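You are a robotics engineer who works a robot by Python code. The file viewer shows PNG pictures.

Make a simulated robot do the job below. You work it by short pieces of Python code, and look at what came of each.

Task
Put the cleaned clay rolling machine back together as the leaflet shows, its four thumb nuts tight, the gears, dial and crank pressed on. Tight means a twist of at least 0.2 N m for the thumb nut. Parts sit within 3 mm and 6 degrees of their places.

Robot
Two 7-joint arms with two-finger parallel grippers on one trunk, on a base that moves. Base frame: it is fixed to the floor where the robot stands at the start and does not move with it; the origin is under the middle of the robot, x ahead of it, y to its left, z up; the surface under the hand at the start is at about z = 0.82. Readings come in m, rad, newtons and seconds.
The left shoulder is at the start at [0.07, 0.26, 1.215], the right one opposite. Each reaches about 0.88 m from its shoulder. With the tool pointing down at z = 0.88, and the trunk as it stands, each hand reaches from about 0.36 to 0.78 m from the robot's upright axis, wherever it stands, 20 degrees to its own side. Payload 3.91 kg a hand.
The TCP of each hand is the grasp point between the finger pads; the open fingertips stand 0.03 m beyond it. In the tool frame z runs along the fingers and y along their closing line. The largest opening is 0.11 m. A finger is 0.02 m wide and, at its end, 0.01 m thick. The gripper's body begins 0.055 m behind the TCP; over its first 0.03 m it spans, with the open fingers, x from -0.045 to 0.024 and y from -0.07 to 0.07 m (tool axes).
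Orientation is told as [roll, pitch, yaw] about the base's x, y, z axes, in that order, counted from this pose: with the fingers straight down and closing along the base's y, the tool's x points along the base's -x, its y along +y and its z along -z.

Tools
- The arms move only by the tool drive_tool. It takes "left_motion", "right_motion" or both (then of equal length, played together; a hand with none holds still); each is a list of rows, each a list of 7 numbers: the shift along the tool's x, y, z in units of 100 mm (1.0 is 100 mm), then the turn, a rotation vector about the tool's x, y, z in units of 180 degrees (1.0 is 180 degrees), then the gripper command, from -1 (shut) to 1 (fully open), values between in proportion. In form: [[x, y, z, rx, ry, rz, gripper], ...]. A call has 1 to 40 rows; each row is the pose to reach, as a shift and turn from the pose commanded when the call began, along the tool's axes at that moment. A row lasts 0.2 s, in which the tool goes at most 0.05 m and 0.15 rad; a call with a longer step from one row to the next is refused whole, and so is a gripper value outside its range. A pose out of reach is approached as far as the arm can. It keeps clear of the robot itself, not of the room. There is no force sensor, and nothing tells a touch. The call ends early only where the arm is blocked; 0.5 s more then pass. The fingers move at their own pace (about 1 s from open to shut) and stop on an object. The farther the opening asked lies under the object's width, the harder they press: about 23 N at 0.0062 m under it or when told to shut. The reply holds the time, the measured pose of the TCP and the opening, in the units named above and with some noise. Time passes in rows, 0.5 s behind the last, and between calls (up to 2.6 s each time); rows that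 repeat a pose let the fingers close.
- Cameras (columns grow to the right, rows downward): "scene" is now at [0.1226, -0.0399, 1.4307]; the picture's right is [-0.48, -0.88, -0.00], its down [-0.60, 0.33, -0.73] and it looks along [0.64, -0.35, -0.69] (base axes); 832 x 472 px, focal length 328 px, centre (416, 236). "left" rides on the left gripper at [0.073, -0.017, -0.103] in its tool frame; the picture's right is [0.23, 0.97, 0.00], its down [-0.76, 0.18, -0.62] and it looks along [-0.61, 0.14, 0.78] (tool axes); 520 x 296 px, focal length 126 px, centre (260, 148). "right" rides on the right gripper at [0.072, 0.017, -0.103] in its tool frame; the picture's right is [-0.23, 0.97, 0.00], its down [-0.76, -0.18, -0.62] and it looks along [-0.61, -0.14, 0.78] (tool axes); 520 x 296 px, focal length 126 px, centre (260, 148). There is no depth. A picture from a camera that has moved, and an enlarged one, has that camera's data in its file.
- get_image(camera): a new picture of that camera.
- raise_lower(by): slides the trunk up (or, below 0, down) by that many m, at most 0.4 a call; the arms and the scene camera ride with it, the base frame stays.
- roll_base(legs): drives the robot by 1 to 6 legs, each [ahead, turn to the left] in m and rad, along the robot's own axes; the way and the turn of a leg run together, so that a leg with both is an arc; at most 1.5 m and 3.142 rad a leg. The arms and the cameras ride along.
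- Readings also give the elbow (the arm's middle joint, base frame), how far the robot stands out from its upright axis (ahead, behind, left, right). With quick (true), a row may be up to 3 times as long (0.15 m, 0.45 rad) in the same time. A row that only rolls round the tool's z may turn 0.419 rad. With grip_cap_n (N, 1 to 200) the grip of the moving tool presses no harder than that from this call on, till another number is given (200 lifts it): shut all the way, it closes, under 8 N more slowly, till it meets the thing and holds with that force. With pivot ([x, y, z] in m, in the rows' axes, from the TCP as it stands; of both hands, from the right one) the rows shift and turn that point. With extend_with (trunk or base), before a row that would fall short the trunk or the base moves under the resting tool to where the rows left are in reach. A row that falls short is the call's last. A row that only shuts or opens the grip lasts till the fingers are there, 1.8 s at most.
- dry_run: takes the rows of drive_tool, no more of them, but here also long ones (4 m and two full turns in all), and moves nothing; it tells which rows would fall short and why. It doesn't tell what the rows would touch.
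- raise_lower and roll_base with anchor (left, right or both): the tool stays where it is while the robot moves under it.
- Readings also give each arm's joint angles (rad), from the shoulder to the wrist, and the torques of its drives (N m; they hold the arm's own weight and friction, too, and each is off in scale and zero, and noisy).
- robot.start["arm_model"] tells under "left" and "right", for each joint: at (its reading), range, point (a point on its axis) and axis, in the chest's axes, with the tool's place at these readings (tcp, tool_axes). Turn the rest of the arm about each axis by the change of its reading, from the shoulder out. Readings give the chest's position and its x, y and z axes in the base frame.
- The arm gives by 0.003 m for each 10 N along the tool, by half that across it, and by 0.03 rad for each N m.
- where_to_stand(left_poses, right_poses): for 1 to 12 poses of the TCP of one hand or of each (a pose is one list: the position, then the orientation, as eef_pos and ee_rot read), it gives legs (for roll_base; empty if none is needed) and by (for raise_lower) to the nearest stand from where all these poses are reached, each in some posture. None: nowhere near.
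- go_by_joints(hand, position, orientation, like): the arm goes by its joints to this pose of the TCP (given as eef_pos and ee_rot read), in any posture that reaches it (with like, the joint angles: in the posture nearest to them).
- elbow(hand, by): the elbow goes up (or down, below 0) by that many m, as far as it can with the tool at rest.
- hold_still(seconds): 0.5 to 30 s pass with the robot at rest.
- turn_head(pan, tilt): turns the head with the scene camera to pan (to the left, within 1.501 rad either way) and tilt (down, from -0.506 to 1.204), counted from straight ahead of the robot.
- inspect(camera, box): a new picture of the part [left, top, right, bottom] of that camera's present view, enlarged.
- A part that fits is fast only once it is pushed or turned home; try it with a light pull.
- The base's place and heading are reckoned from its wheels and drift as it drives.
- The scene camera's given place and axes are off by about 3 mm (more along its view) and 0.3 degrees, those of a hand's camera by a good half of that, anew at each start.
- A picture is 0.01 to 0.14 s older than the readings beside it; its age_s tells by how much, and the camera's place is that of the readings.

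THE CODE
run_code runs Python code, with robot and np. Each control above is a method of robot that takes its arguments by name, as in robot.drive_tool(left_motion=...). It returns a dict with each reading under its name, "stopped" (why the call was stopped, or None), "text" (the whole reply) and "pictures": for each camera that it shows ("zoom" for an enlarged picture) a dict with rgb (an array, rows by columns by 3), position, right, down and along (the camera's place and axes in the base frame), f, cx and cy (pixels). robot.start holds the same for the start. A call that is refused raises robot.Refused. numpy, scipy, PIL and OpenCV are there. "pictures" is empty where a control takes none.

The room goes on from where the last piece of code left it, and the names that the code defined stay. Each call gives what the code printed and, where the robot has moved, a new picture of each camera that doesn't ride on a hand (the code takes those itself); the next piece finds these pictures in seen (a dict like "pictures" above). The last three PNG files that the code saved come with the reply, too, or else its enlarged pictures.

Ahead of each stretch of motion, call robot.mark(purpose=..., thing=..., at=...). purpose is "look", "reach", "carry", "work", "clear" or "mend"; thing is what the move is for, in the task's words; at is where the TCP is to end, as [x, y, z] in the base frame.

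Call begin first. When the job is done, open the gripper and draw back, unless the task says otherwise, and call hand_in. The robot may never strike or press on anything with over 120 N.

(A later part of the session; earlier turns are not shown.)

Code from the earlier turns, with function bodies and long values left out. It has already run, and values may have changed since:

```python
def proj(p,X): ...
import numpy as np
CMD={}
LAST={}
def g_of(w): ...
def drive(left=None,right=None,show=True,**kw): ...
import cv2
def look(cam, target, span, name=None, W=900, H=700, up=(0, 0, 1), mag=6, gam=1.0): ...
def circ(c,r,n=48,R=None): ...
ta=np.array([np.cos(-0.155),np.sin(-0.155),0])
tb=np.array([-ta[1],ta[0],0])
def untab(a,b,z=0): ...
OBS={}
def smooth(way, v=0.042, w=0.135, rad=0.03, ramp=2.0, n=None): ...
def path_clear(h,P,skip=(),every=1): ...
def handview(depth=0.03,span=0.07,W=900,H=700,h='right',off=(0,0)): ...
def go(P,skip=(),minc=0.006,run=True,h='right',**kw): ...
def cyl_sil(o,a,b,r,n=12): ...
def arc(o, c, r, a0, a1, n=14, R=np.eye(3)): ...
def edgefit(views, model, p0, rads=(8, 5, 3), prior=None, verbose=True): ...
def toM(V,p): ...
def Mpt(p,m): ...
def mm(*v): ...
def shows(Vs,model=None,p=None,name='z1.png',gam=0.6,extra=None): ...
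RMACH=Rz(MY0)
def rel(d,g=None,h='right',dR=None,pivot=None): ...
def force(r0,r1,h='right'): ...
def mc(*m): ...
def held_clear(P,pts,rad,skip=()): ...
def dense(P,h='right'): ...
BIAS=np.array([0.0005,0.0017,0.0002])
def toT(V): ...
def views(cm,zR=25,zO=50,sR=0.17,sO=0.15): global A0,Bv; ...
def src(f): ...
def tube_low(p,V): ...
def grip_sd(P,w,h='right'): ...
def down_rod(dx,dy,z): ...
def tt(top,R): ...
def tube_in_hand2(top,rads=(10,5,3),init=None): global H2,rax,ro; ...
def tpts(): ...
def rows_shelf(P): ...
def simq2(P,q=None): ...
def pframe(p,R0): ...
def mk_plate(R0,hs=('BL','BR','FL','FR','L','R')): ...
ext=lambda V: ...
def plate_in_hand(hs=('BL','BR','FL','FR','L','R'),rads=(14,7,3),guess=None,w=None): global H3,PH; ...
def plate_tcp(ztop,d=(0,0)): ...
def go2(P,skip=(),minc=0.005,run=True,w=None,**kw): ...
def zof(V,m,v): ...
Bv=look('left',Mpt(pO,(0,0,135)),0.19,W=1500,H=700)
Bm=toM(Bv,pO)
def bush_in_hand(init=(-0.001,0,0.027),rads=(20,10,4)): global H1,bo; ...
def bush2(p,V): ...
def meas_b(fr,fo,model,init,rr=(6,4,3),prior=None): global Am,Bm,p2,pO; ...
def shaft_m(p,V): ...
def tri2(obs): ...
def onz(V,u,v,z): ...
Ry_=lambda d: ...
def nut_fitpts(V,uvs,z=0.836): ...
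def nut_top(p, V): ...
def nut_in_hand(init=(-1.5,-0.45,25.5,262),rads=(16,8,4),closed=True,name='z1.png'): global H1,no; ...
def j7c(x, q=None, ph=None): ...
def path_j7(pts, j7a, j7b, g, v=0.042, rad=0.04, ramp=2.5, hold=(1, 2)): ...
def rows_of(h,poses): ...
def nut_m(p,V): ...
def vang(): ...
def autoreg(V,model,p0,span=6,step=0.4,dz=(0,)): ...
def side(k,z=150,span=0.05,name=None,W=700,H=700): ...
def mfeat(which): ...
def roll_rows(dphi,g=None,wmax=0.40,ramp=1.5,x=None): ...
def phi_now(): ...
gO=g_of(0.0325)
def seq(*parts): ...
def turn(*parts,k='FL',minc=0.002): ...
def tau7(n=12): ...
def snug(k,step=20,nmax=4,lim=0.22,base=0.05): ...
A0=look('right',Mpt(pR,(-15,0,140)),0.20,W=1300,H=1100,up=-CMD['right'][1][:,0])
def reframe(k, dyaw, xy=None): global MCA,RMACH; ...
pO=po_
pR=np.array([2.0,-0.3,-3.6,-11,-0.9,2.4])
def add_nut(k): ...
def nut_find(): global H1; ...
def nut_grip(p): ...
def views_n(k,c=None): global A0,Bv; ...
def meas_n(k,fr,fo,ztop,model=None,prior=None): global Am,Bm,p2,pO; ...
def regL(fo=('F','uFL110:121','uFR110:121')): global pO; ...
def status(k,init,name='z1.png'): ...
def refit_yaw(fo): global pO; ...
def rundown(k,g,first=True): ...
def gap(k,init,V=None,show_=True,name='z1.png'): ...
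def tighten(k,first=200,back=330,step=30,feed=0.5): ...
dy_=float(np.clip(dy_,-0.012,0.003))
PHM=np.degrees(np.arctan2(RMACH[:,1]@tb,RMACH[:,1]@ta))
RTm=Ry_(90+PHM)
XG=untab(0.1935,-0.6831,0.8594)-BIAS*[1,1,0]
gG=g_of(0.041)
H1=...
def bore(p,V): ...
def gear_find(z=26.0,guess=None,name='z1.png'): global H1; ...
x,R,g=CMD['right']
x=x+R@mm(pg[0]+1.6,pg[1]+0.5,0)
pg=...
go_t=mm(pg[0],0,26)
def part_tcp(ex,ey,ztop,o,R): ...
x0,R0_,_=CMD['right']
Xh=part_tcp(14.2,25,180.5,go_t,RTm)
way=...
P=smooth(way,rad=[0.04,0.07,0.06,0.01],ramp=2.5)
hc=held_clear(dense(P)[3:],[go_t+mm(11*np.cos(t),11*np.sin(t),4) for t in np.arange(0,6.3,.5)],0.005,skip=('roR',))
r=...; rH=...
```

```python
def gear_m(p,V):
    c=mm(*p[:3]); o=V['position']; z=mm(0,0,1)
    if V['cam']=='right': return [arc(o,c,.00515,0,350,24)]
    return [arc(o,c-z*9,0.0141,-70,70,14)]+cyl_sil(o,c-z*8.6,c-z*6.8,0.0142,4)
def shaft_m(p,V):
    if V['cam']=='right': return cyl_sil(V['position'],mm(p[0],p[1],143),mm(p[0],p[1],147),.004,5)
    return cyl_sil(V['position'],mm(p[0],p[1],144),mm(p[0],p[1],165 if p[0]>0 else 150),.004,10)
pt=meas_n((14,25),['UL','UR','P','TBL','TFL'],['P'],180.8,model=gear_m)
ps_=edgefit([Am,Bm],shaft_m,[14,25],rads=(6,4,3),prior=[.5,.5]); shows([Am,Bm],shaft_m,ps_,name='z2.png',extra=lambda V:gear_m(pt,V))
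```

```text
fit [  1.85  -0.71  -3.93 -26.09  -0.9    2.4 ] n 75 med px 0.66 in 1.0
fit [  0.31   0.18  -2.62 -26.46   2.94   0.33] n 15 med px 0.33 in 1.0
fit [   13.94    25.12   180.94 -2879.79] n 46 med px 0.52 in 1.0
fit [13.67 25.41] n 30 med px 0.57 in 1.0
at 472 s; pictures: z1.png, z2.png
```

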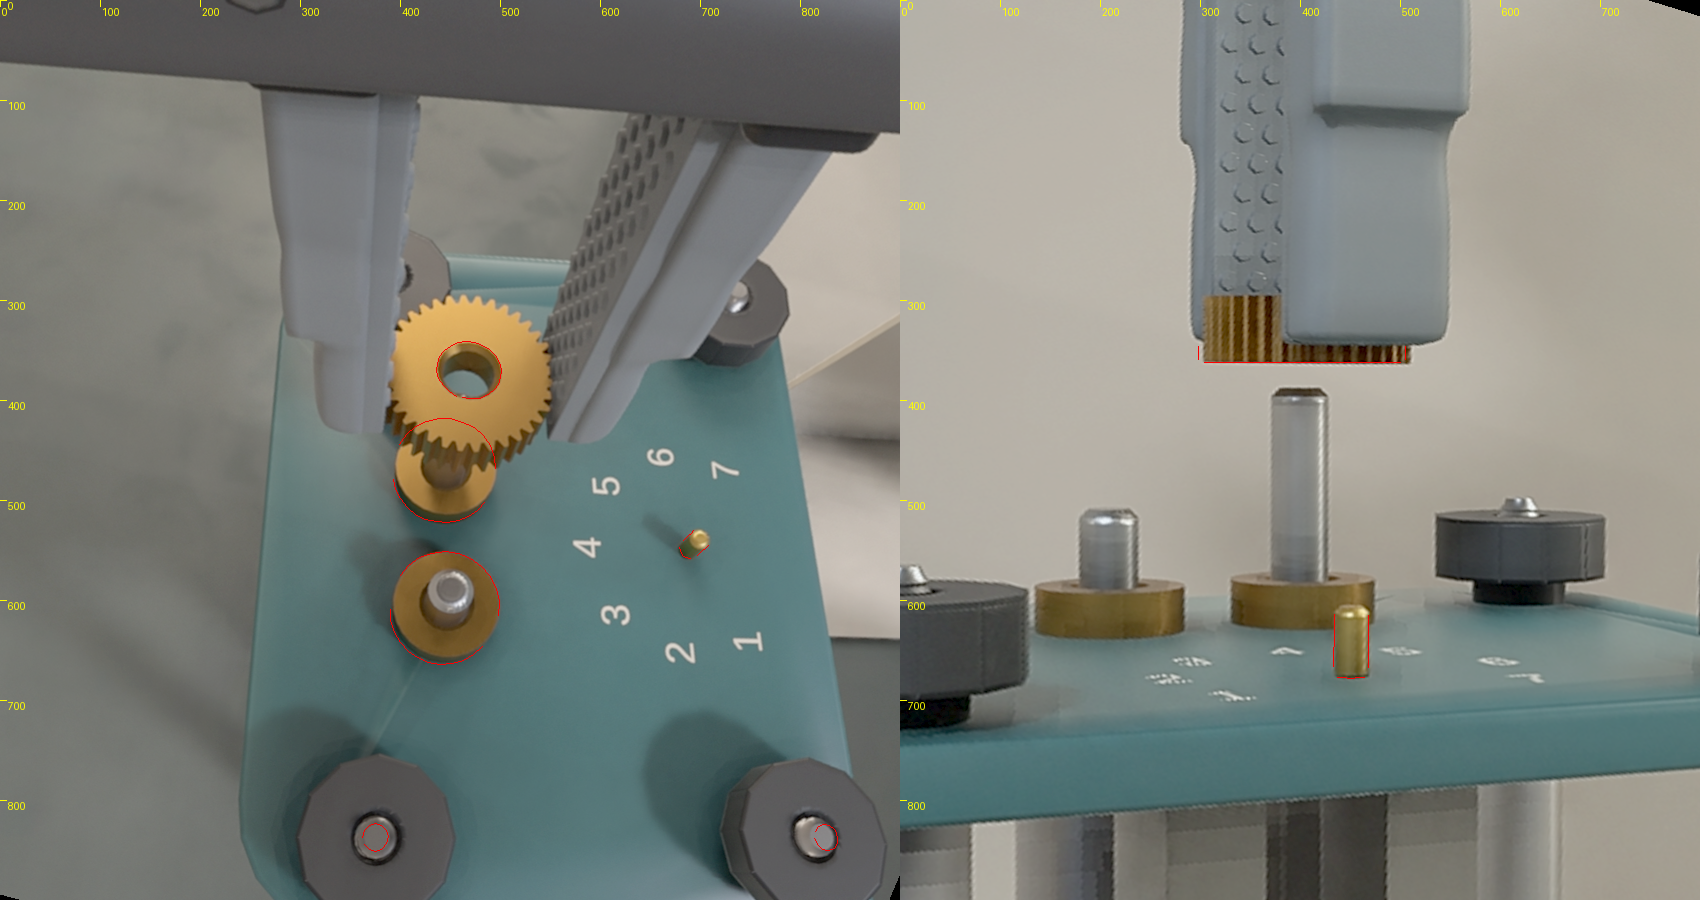

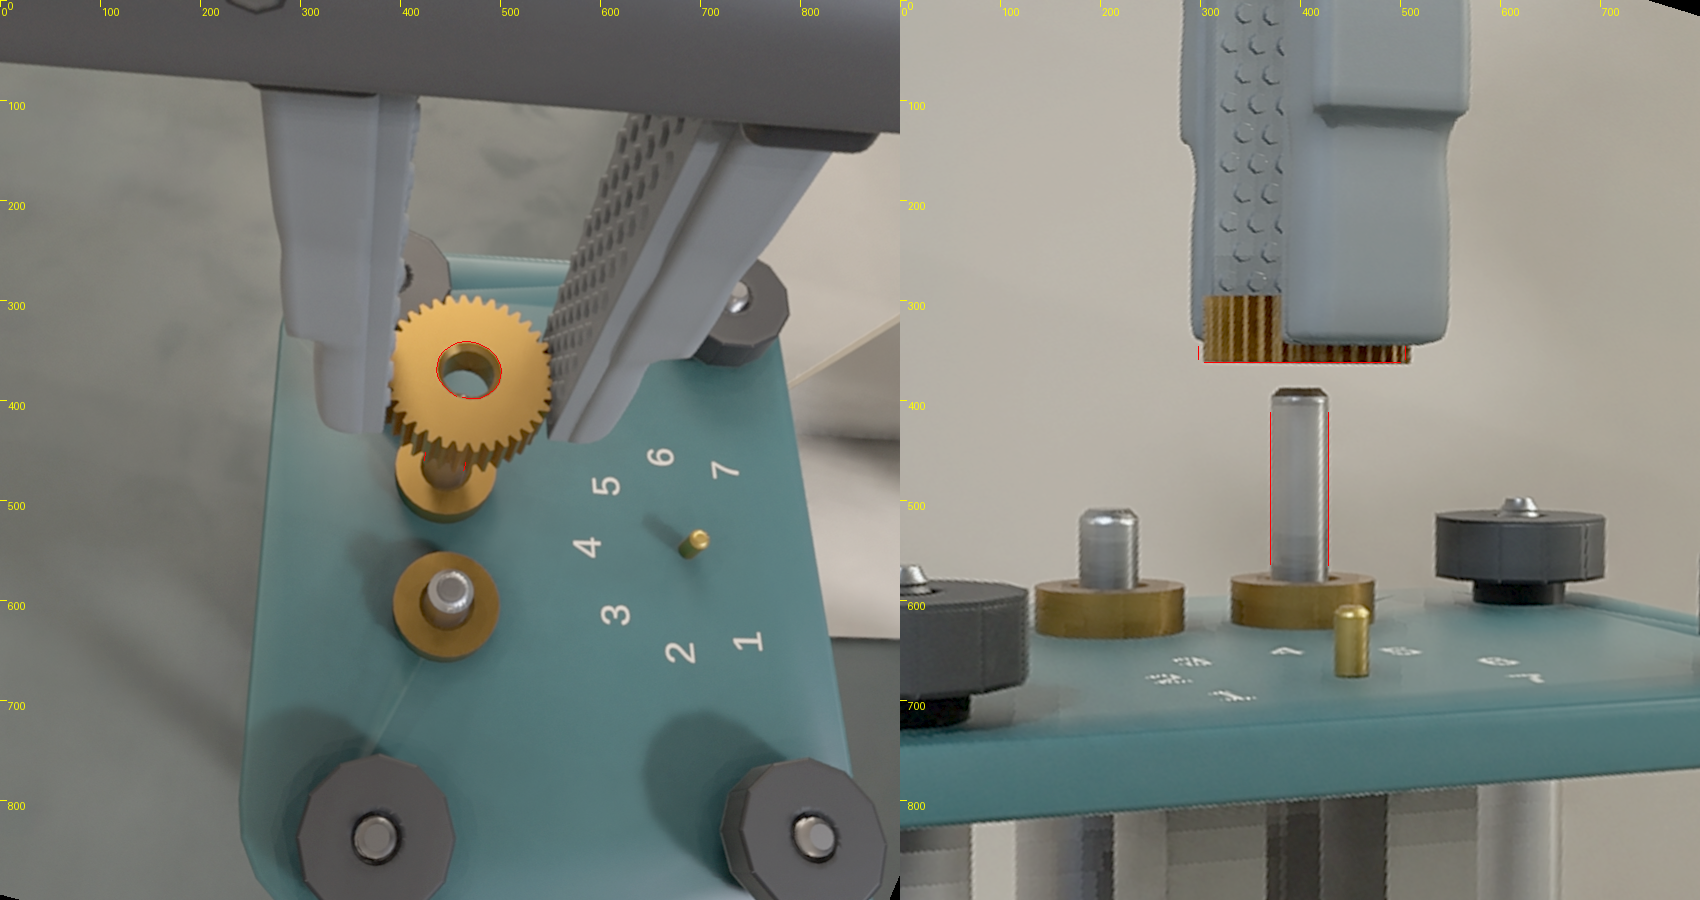

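```python
import inspect as _i
robot.mark(purpose='carry',thing='brass gear',at=list(rel([-0.8,0.4,-29.7])[0]))
P=[rel([-0.8,0.4,-1.5]),rel([-0.8,0.4,-4.5]),rel([-0.8,0.4,-8]),rel([-0.8,0.4,-12])]
r=drive(right=P); print(force(rH,r), r['right_eef_pos'], CMD['right'][0], r['right_gripper_width'])
views((14,25),zR=150,zO=150,sR=0.13,sO=0.12)
from PIL import Image
Image.fromarray(A0['rgb']).save('z1.png'); Image.fromarray(Bv['rgb']).save('z2.png')
```

```text
right t 473.5 cmd [ 0.7229 -0.0173  1.0305] read-cmd [ 0.0627  2.4244 -0.2385] cam-cmd [0.3487 2.3808 0.5817] rot mrad [ 5.5 -3.9  2.7] w 0.0256
   q [ 1.871 -0.145  2.164  1.218  1.147  0.456 -0.171] tau [25.59 -1.45 -6.3  -2.65  0.05 -0.22  0.03] chest [0.0201, -0.2064, 1.2666]
(array([-0. ,  0.3, -0.8]), array([-0.02,  0.  ,  0.  ])) [0.723, -0.0149, 1.0303] [ 0.7229 -0.0173  1.0305] 0.0256
at 473 s; pictures: scene, z1.png, z2.png
```

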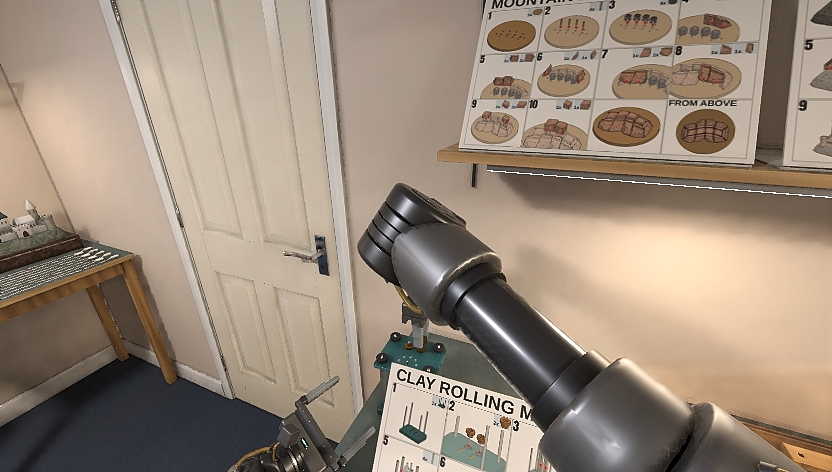

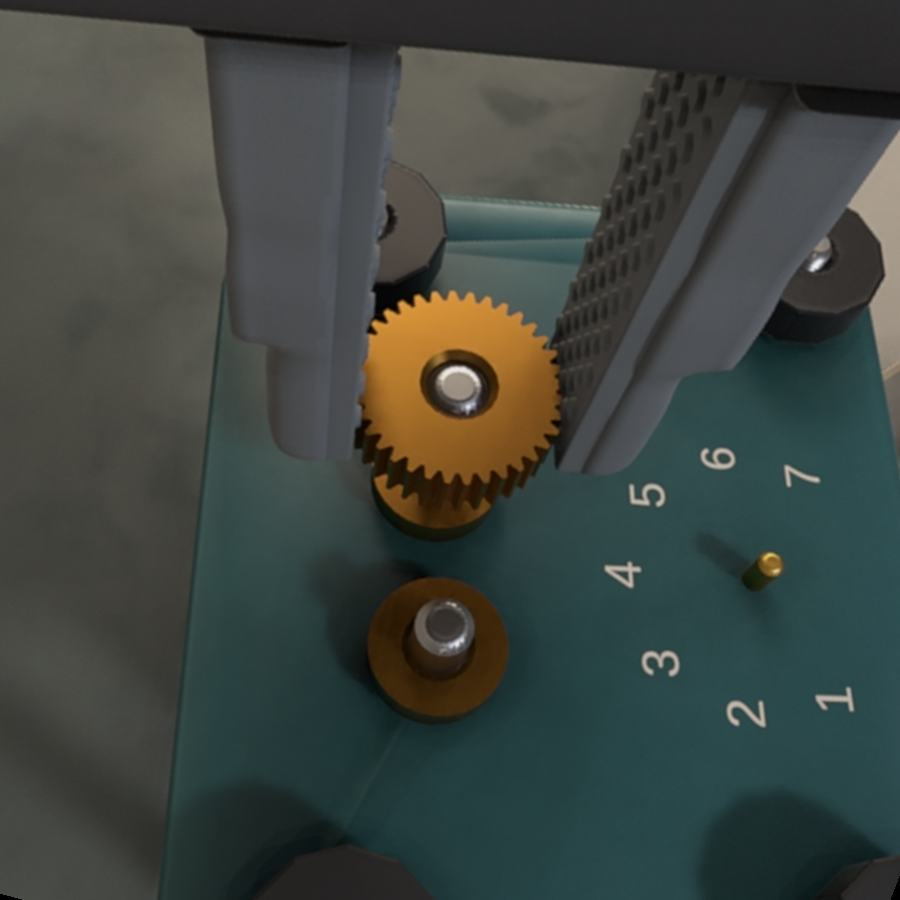

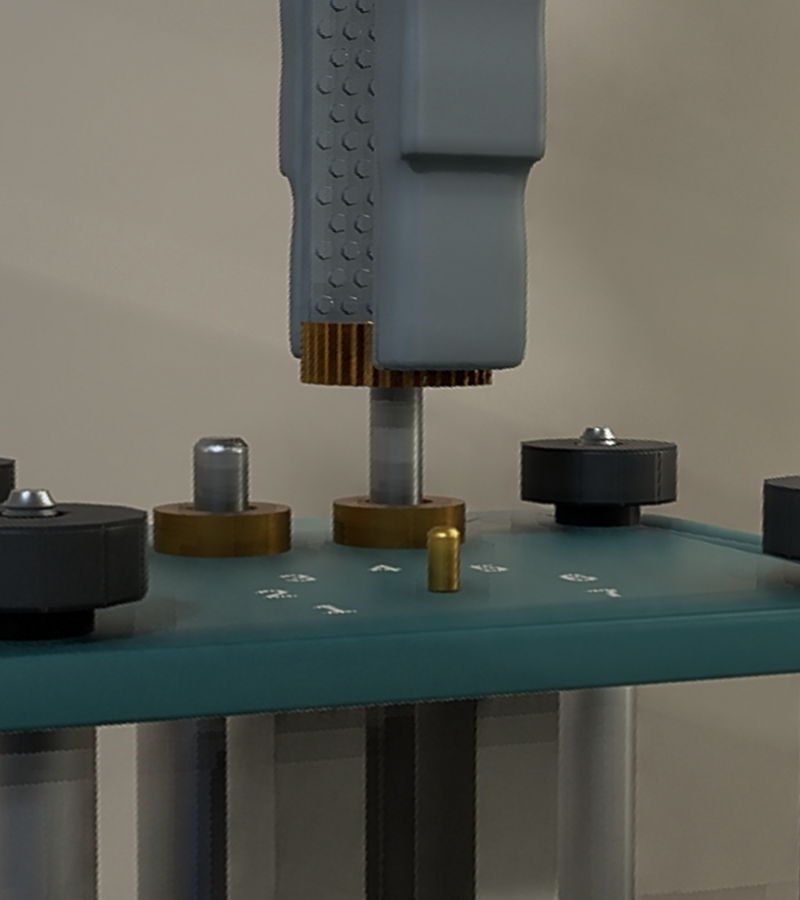

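```python
robot.mark(purpose='work',thing='brass gear',at=list(rel([0,0,-20])[0]))
P=[rel([0,0,z]) for z in (-5,-10,-14,-17,-19,-20)]
r=drive(right=P); print(force(rH,r), r['right_eef_pos'], CMD['right'][0], r['right_gripper_width'])
V=regL()
def sideview(xy,zc=150,s=0.09,name='z2.png'):
    global Bv,Bm
    Bv=look('left',Mpt(pO,(xy[0],xy[1],zc)),s,W=1100,H=800); Bm=toM(Bv,pO)
    Image.fromarray(Bv['rgb']).save(name); return Bm
sideview((14,25))
for z in (136.2,142.2,151.2,168.2):
    print(z, np.round(proj(Bm,np.array([mm(14,25,z)])),1), np.round(proj(Bm,np.array([mm(14,25,z)+0.0142*(lambda d:d/np.linalg.norm(d))((Bm['position']-mm(14,25,z))*[1,1,0])])),1))
```

```text
right t 474.9 cmd [ 0.7229 -0.0173  1.0105] read-cmd [-0.9373  2.8244  1.4615] cam-cmd [0.216  3.0363 3.0951] rot mrad [ 5.  -4.8  2.3] w 0.0256
   q [ 1.836 -0.141  2.168  1.206  1.129  0.435 -0.171] tau [22.83 -0.99 -4.85 -2.04  0.09 -0.21  0.09] chest [0.0196, -0.2063, 1.2659]
(array([-0. ,  0.1, -5.9]), array([-0.05,  0.02, -0.05])) [0.722, -0.0145, 1.012] [ 0.7229 -0.0173  1.0105] 0.0256
fit [ -0.45   0.1   -2.42 -26.46   2.94   0.32] n 78 med px 0.42 in 1.0
136.2 [[549.6 567.5]] [[549.5 589.9]]
142.2 [[549.8 494.8]] [[549.7 513.8]]
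151.2 [[550.  385.4]] [[550.  399.1]]
168.2 [[550.5 177.2]] [[550.5 180.9]]
at 475 s; pictures: scene, z2.png
```

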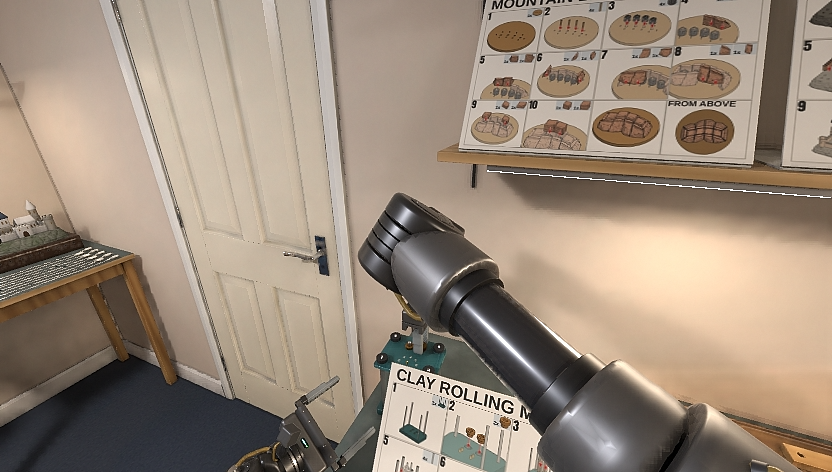

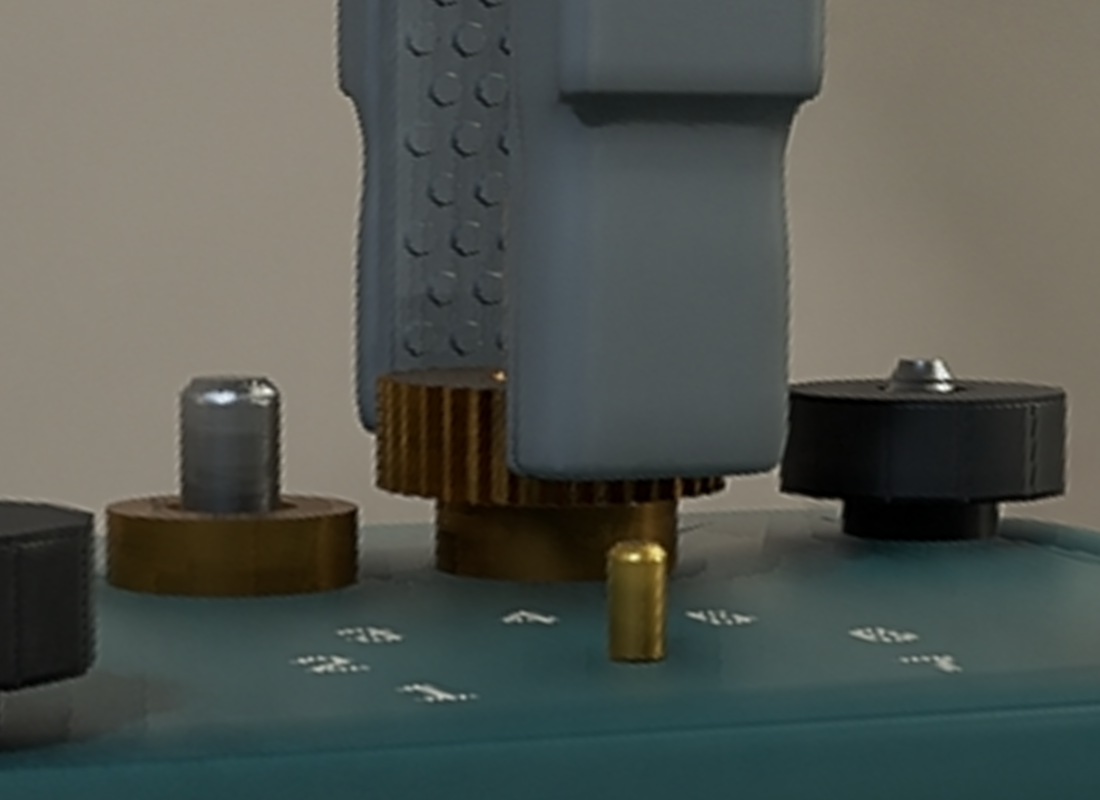

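```python
Bold=Bv['rgb'].copy()
P=[rel([0,0,z]) for z in (-1.5,-3)]
r=drive(right=P); print(force(rH,r), r['right_eef_pos'], CMD['right'][0], r['right_gripper_width'])
sideview((14,25))
def prof(img,u0,u1,v0,v1):
    S=img[v0:v1,u0:u1].astype(float).mean(1); return S
import matplotlib
```

```text
right t 475.4 cmd [ 0.7229 -0.0173  1.0075] read-cmd [-1.0373  2.8244  4.4615] cam-cmd [-0.9225  2.6189  6.754 ] rot mrad [ 6.3 -6.8  4.6] w 0.0256
   q [ 1.836 -0.143  2.168  1.206  1.129  0.431 -0.171] tau [19.35 -1.39 -4.16 -1.09 -0.03 -0.36  0.04] chest [0.0193, -0.2065, 1.2659]
(array([ -0.7,   0.6, -12.4]), array([-0.  ,  0.02, -0.01])) [0.7219, -0.0145, 1.012] [ 0.7229 -0.0173  1.0075] 0.0256
Traceback (most recent call last):
  File "code201", line 8, in <module>
    import matplotlib
ModuleNotFoundError: No module named 'matplotlib'
at 475 s; pictures: scene, z2.png
```

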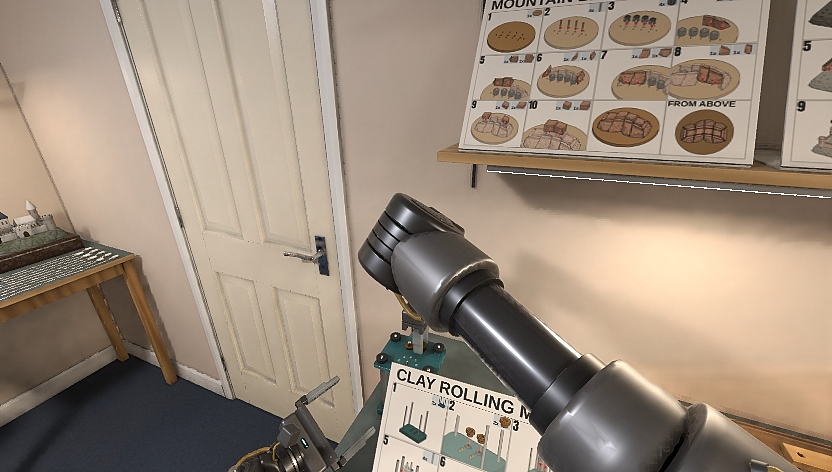

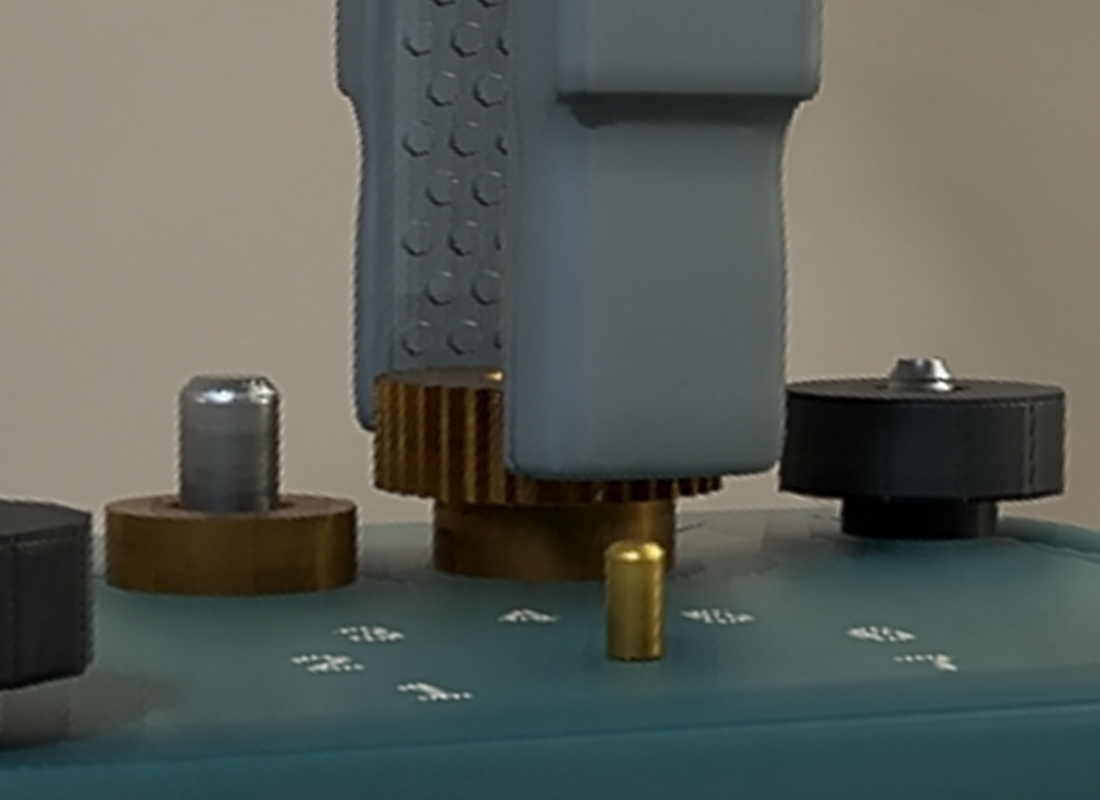

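```python
P=[rel([0,0,z]) for z in (3.5,6.5)]
r=drive(right=P); print(force(rH,r), r['right_eef_pos'], CMD['right'][0], r['right_gripper_width'])
sideview((14,25));
```

```text
right t 476.0 cmd [ 0.7229 -0.0173  1.014 ] read-cmd [-0.8373  2.8244 -1.8385] cam-cmd [-0.1821  2.7323  0.2703] rot mrad [ 7.6 -2.6  1.3] w 0.0256
   q [ 1.84  -0.145  2.166  1.211  1.131  0.431 -0.173] tau [26.48 -1.6  -6.3  -2.51  0.12 -0.27  0.02] chest [0.0188, -0.2069, 1.2652]
(array([-0.1, -0. ,  0.6]), array([-0.02,  0.03,  0.01])) [0.7221, -0.0145, 1.0122] [ 0.7229 -0.0173  1.014 ] 0.0256
at 476 s; pictures: scene, z2.png
```

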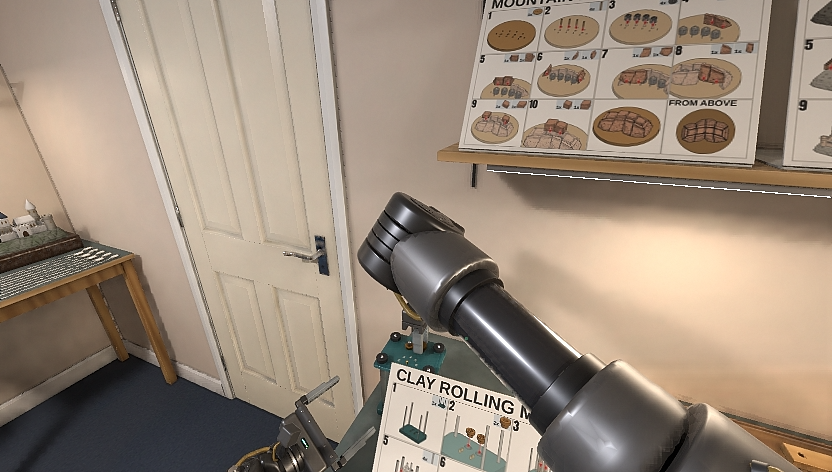

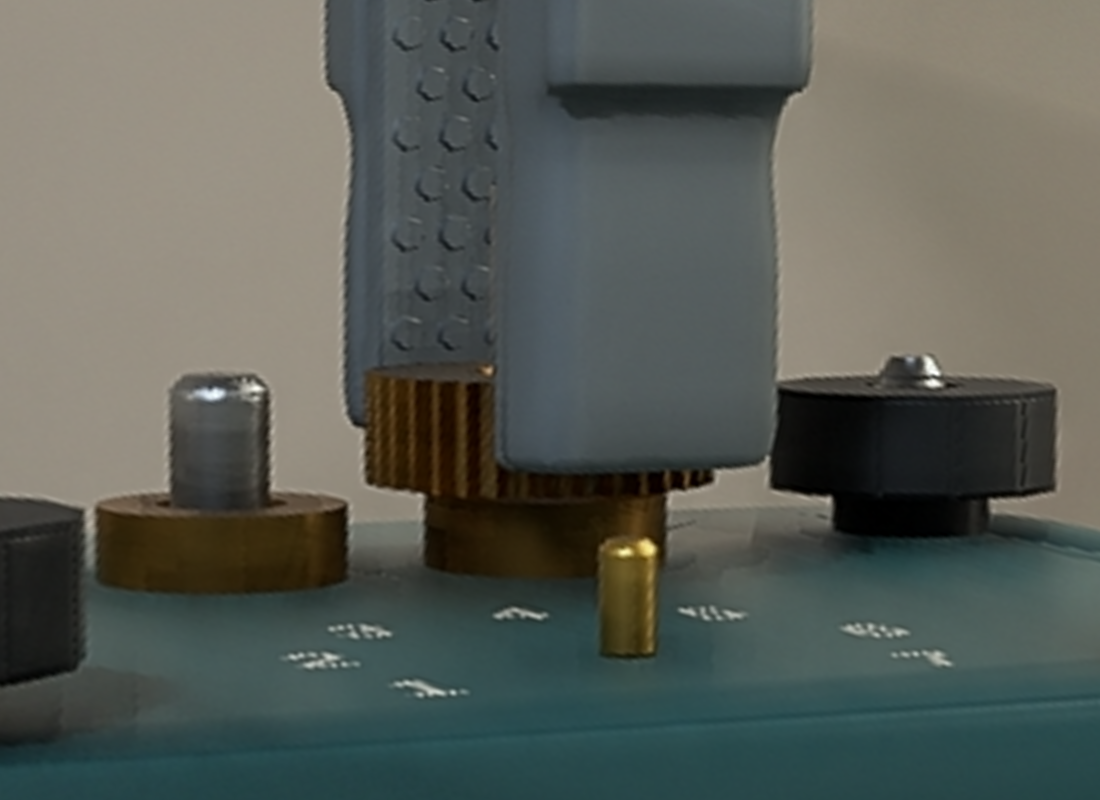

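```python
P=[rel([0,0,1.5])]
r=drive(right=P); print(force(rH,r), r['right_eef_pos'], CMD['right'][0], r['right_gripper_width'])
sideview((14,25));
```

```text
right t 476.4 cmd [ 0.7229 -0.0173  1.0155] read-cmd [ 0.1627  3.6244 -1.7385] cam-cmd [-0.1047  2.6759 -0.696 ] rot mrad [ 6.2 -1.2  1.7] w 0.0256
   q [ 1.84  -0.145  2.166  1.21   1.134  0.435 -0.171] tau [27.72 -0.73 -6.28 -3.08  0.03 -0.23  0.13] chest [0.019, -0.2068, 1.2653]
(array([0.1, 0.4, 2.6]), array([-0.09,  0.06, -0.09])) [0.7231, -0.0137, 1.0138] [ 0.7229 -0.0173  1.0155] 0.0256
at 476 s; pictures: scene, z2.png
```

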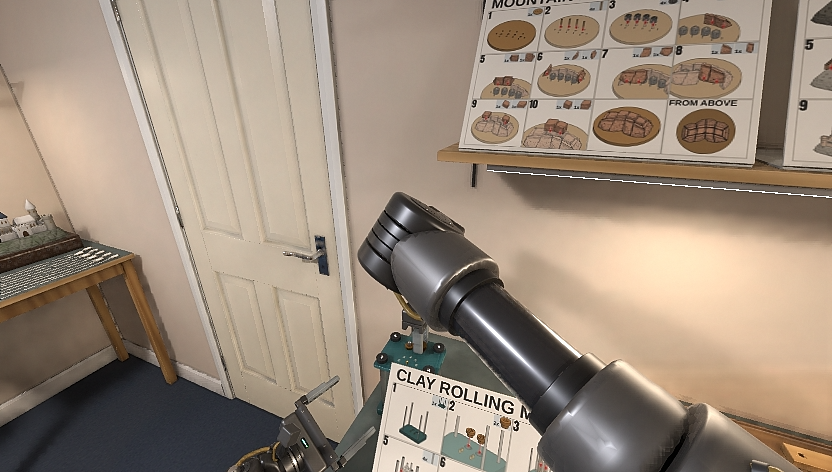

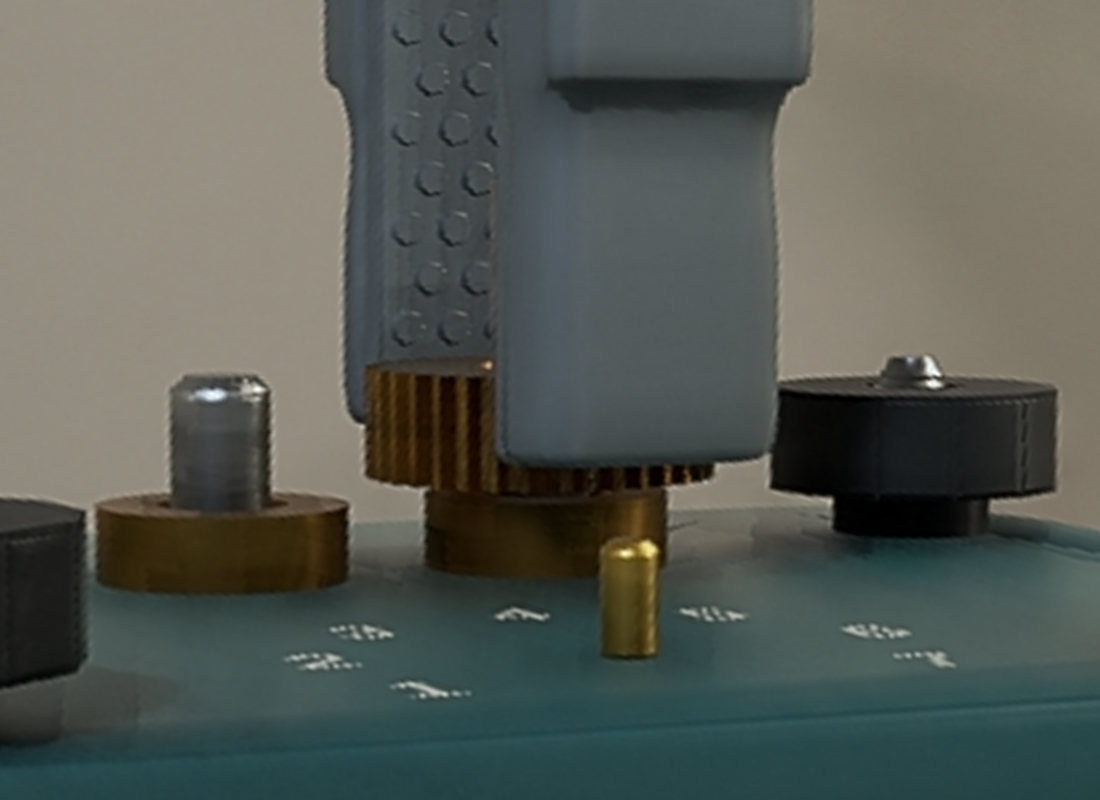

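```python
V1=look('left',Mpt(pO,(0,25,20)),0.09,W=1100,H=800); Image.fromarray(V1['rgb']).save('z1.png')
V2=look('left',Mpt(pO,(0,25,75)),0.2,W=1000,H=1000); Image.fromarray(V2['rgb']).save('z2.png')
HA=handview(0.02,0.05,W=900,H=800); Image.fromarray(HA['rgb']).save('z3.png')
```

```text
at 476 s; pictures: z1.png, z2.png, z3.png
```

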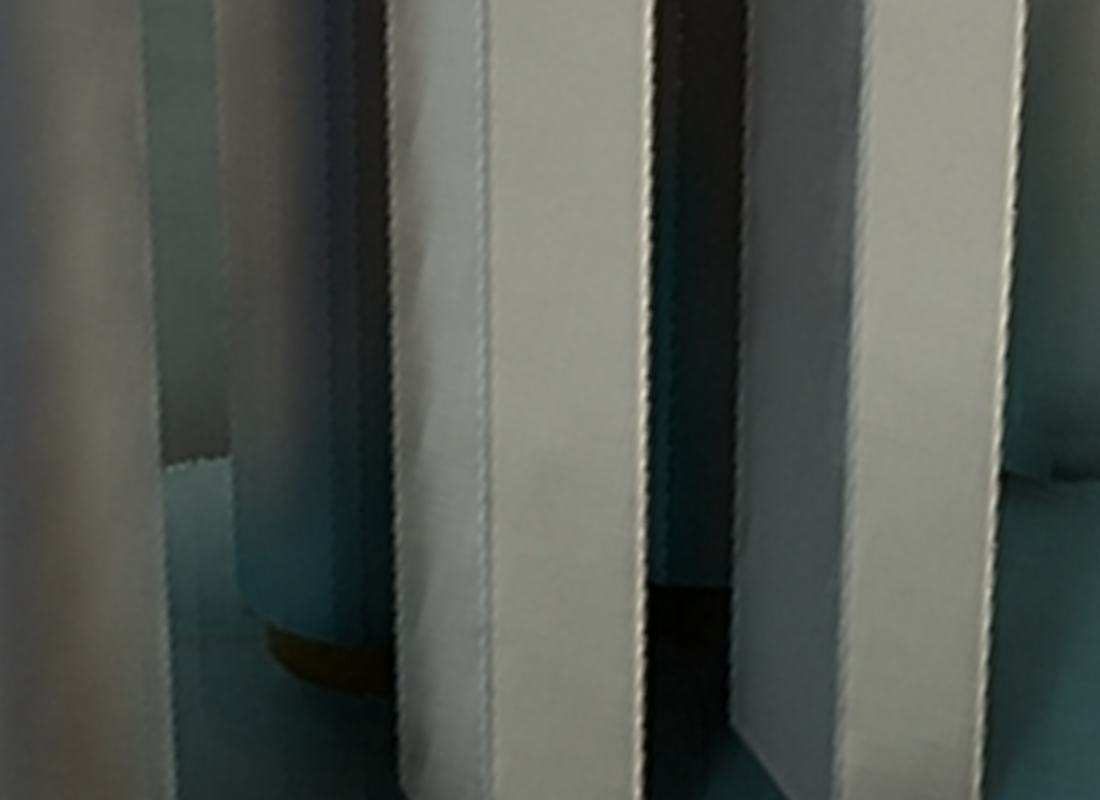

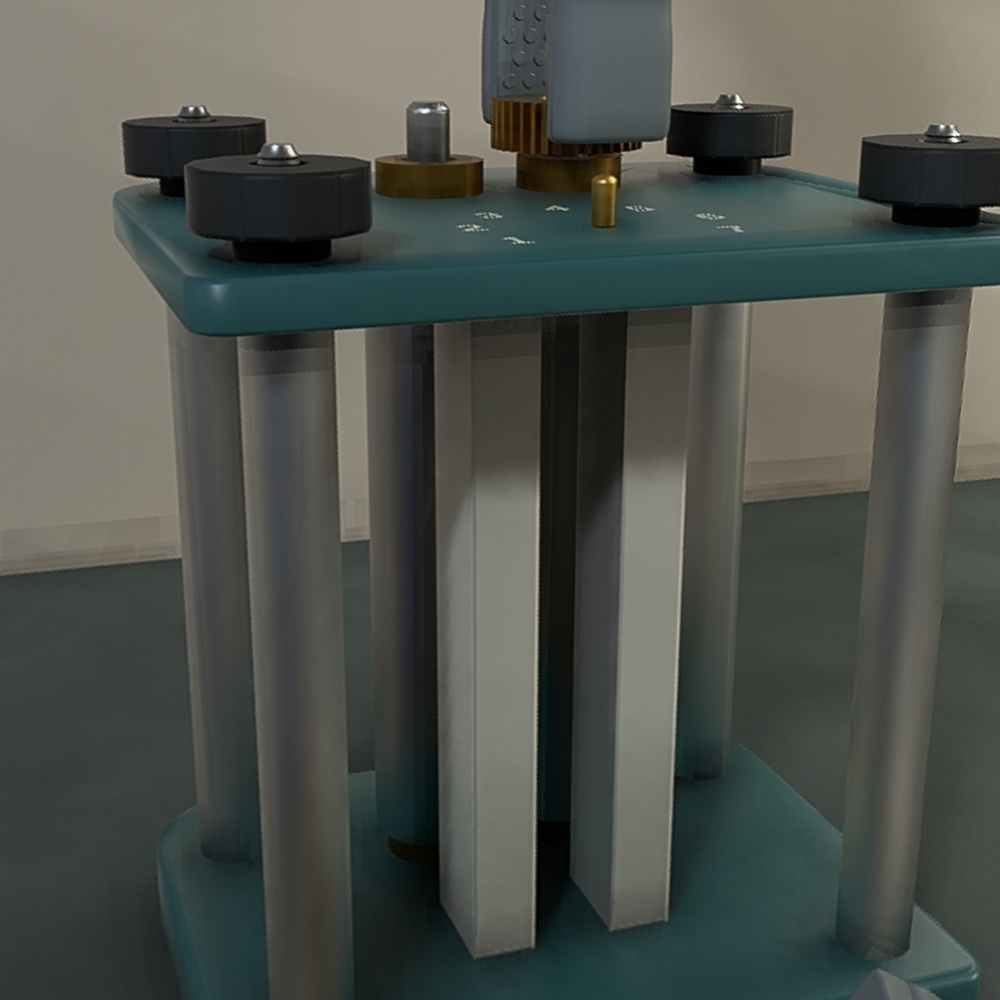

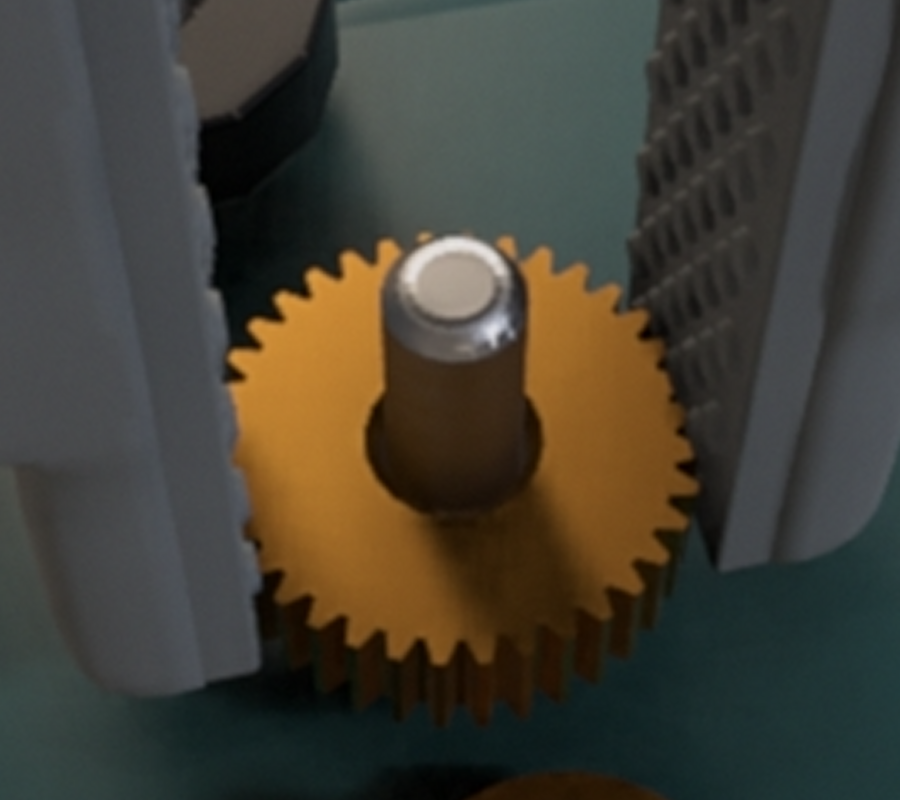

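```python
G0=Bv['rgb'].copy()
P=[rel([0,0,-4.0])]
r=drive(right=P); print(force(rH,r), r['right_eef_pos'], CMD['right'][0], r['right_gripper_width'])
V1b=look('left',Mpt(pO,(0,25,20)),0.09,W=1100,H=800); HB=handview(0.02,0.05,W=900,H=800); sideview((14,25))
def shift(A,B,box):
    a=cv2.cvtColor(A,cv2.COLOR_RGB2GRAY).astype(np.float32); b=cv2.cvtColor(B,cv2.COLOR_RGB2GRAY).astype(np.float32)
    a=np.sqrt(cv2.GaussianBlur(a,(0,0),1.5)+1); b=np.sqrt(cv2.GaussianBlur(b,(0,0),1.5)+1)
    l,t,rr,bb=box; m=20
    res=cv2.matchTemplate(b[t-m:bb+m,l-m:rr+m],a[t:bb,l:rr],cv2.TM_CCOEFF_NORMED); j,i=np.unravel_index(res.argmax(),res.shape)
    f=lambda x,y,z:0.5*(x-z)/(x-2*y+z)
    try: return round(i-m+f(*res[j,i-1:i+2]),1),round(j-m+f(*res[j-1:j+2,i]),1),round(float(res.max()),3)
    except Exception: return i-m,j-m,float(res.max())
print('roller R',shift(V1['rgb'],V1b['rgb'],(660,550,725,620)),'roller L',shift(V1['rgb'],V1b['rgb'],(250,600,385,700)))
print('gear',shift(G0,Bv['rgb'],(350,350,490,490)),'left shaft',shift(G0,Bv['rgb'],(90,360,350,600)))
print('hand: shaft',shift(HA['rgb'],HB['rgb'],(390,240,520,350)),'gear',shift(HA['rgb'],HB['rgb'],(300,560,650,700)))
Image.fromarray(np.hstack([V1['rgb'][450:750,200:800],V1b['rgb'][450:750,200:800]])).point(lambda x:min(255,int(255*(x/255)**0.5))).save('z1.png')
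Image.fromarray(np.hstack([HA['rgb'][:,150:750],HB['rgb'][:,150:750]])).save('z3.png')
```

```text
right t 477.0 cmd [ 0.7229 -0.0173  1.0115] read-cmd [0.0627 3.6244 1.7615] cam-cmd [-0.1314  2.7345  2.8229] rot mrad [ 6.8 -2.8  1.8] w 0.0256
   q [ 1.838 -0.143  2.166  1.206  1.133  0.433 -0.169] tau [23.32 -0.51 -5.04 -2.52  0.04 -0.24  0.12] chest [0.0192, -0.2077, 1.2662]
(array([-0.1,  0.6, -5.1]), array([-0.1 ,  0.04, -0.07])) [0.723, -0.0137, 1.0133] [ 0.7229 -0.0173  1.0115] 0.0256
roller R (np.float64(7.4), np.float64(5.0), 0.98) roller L (np.float64(9.1), np.float64(-1.1), 0.986)
gear (np.float64(10.4), np.float64(7.2), 0.984) left shaft (np.float64(9.8), np.float64(0.7), 0.996)
hand: shaft (np.float64(-0.3), np.float64(0.4), 0.998) gear (np.float64(-0.0), np.float64(0.2), 0.999)
at 477 s; pictures: scene, z2.png, z1.png, z3.png
```

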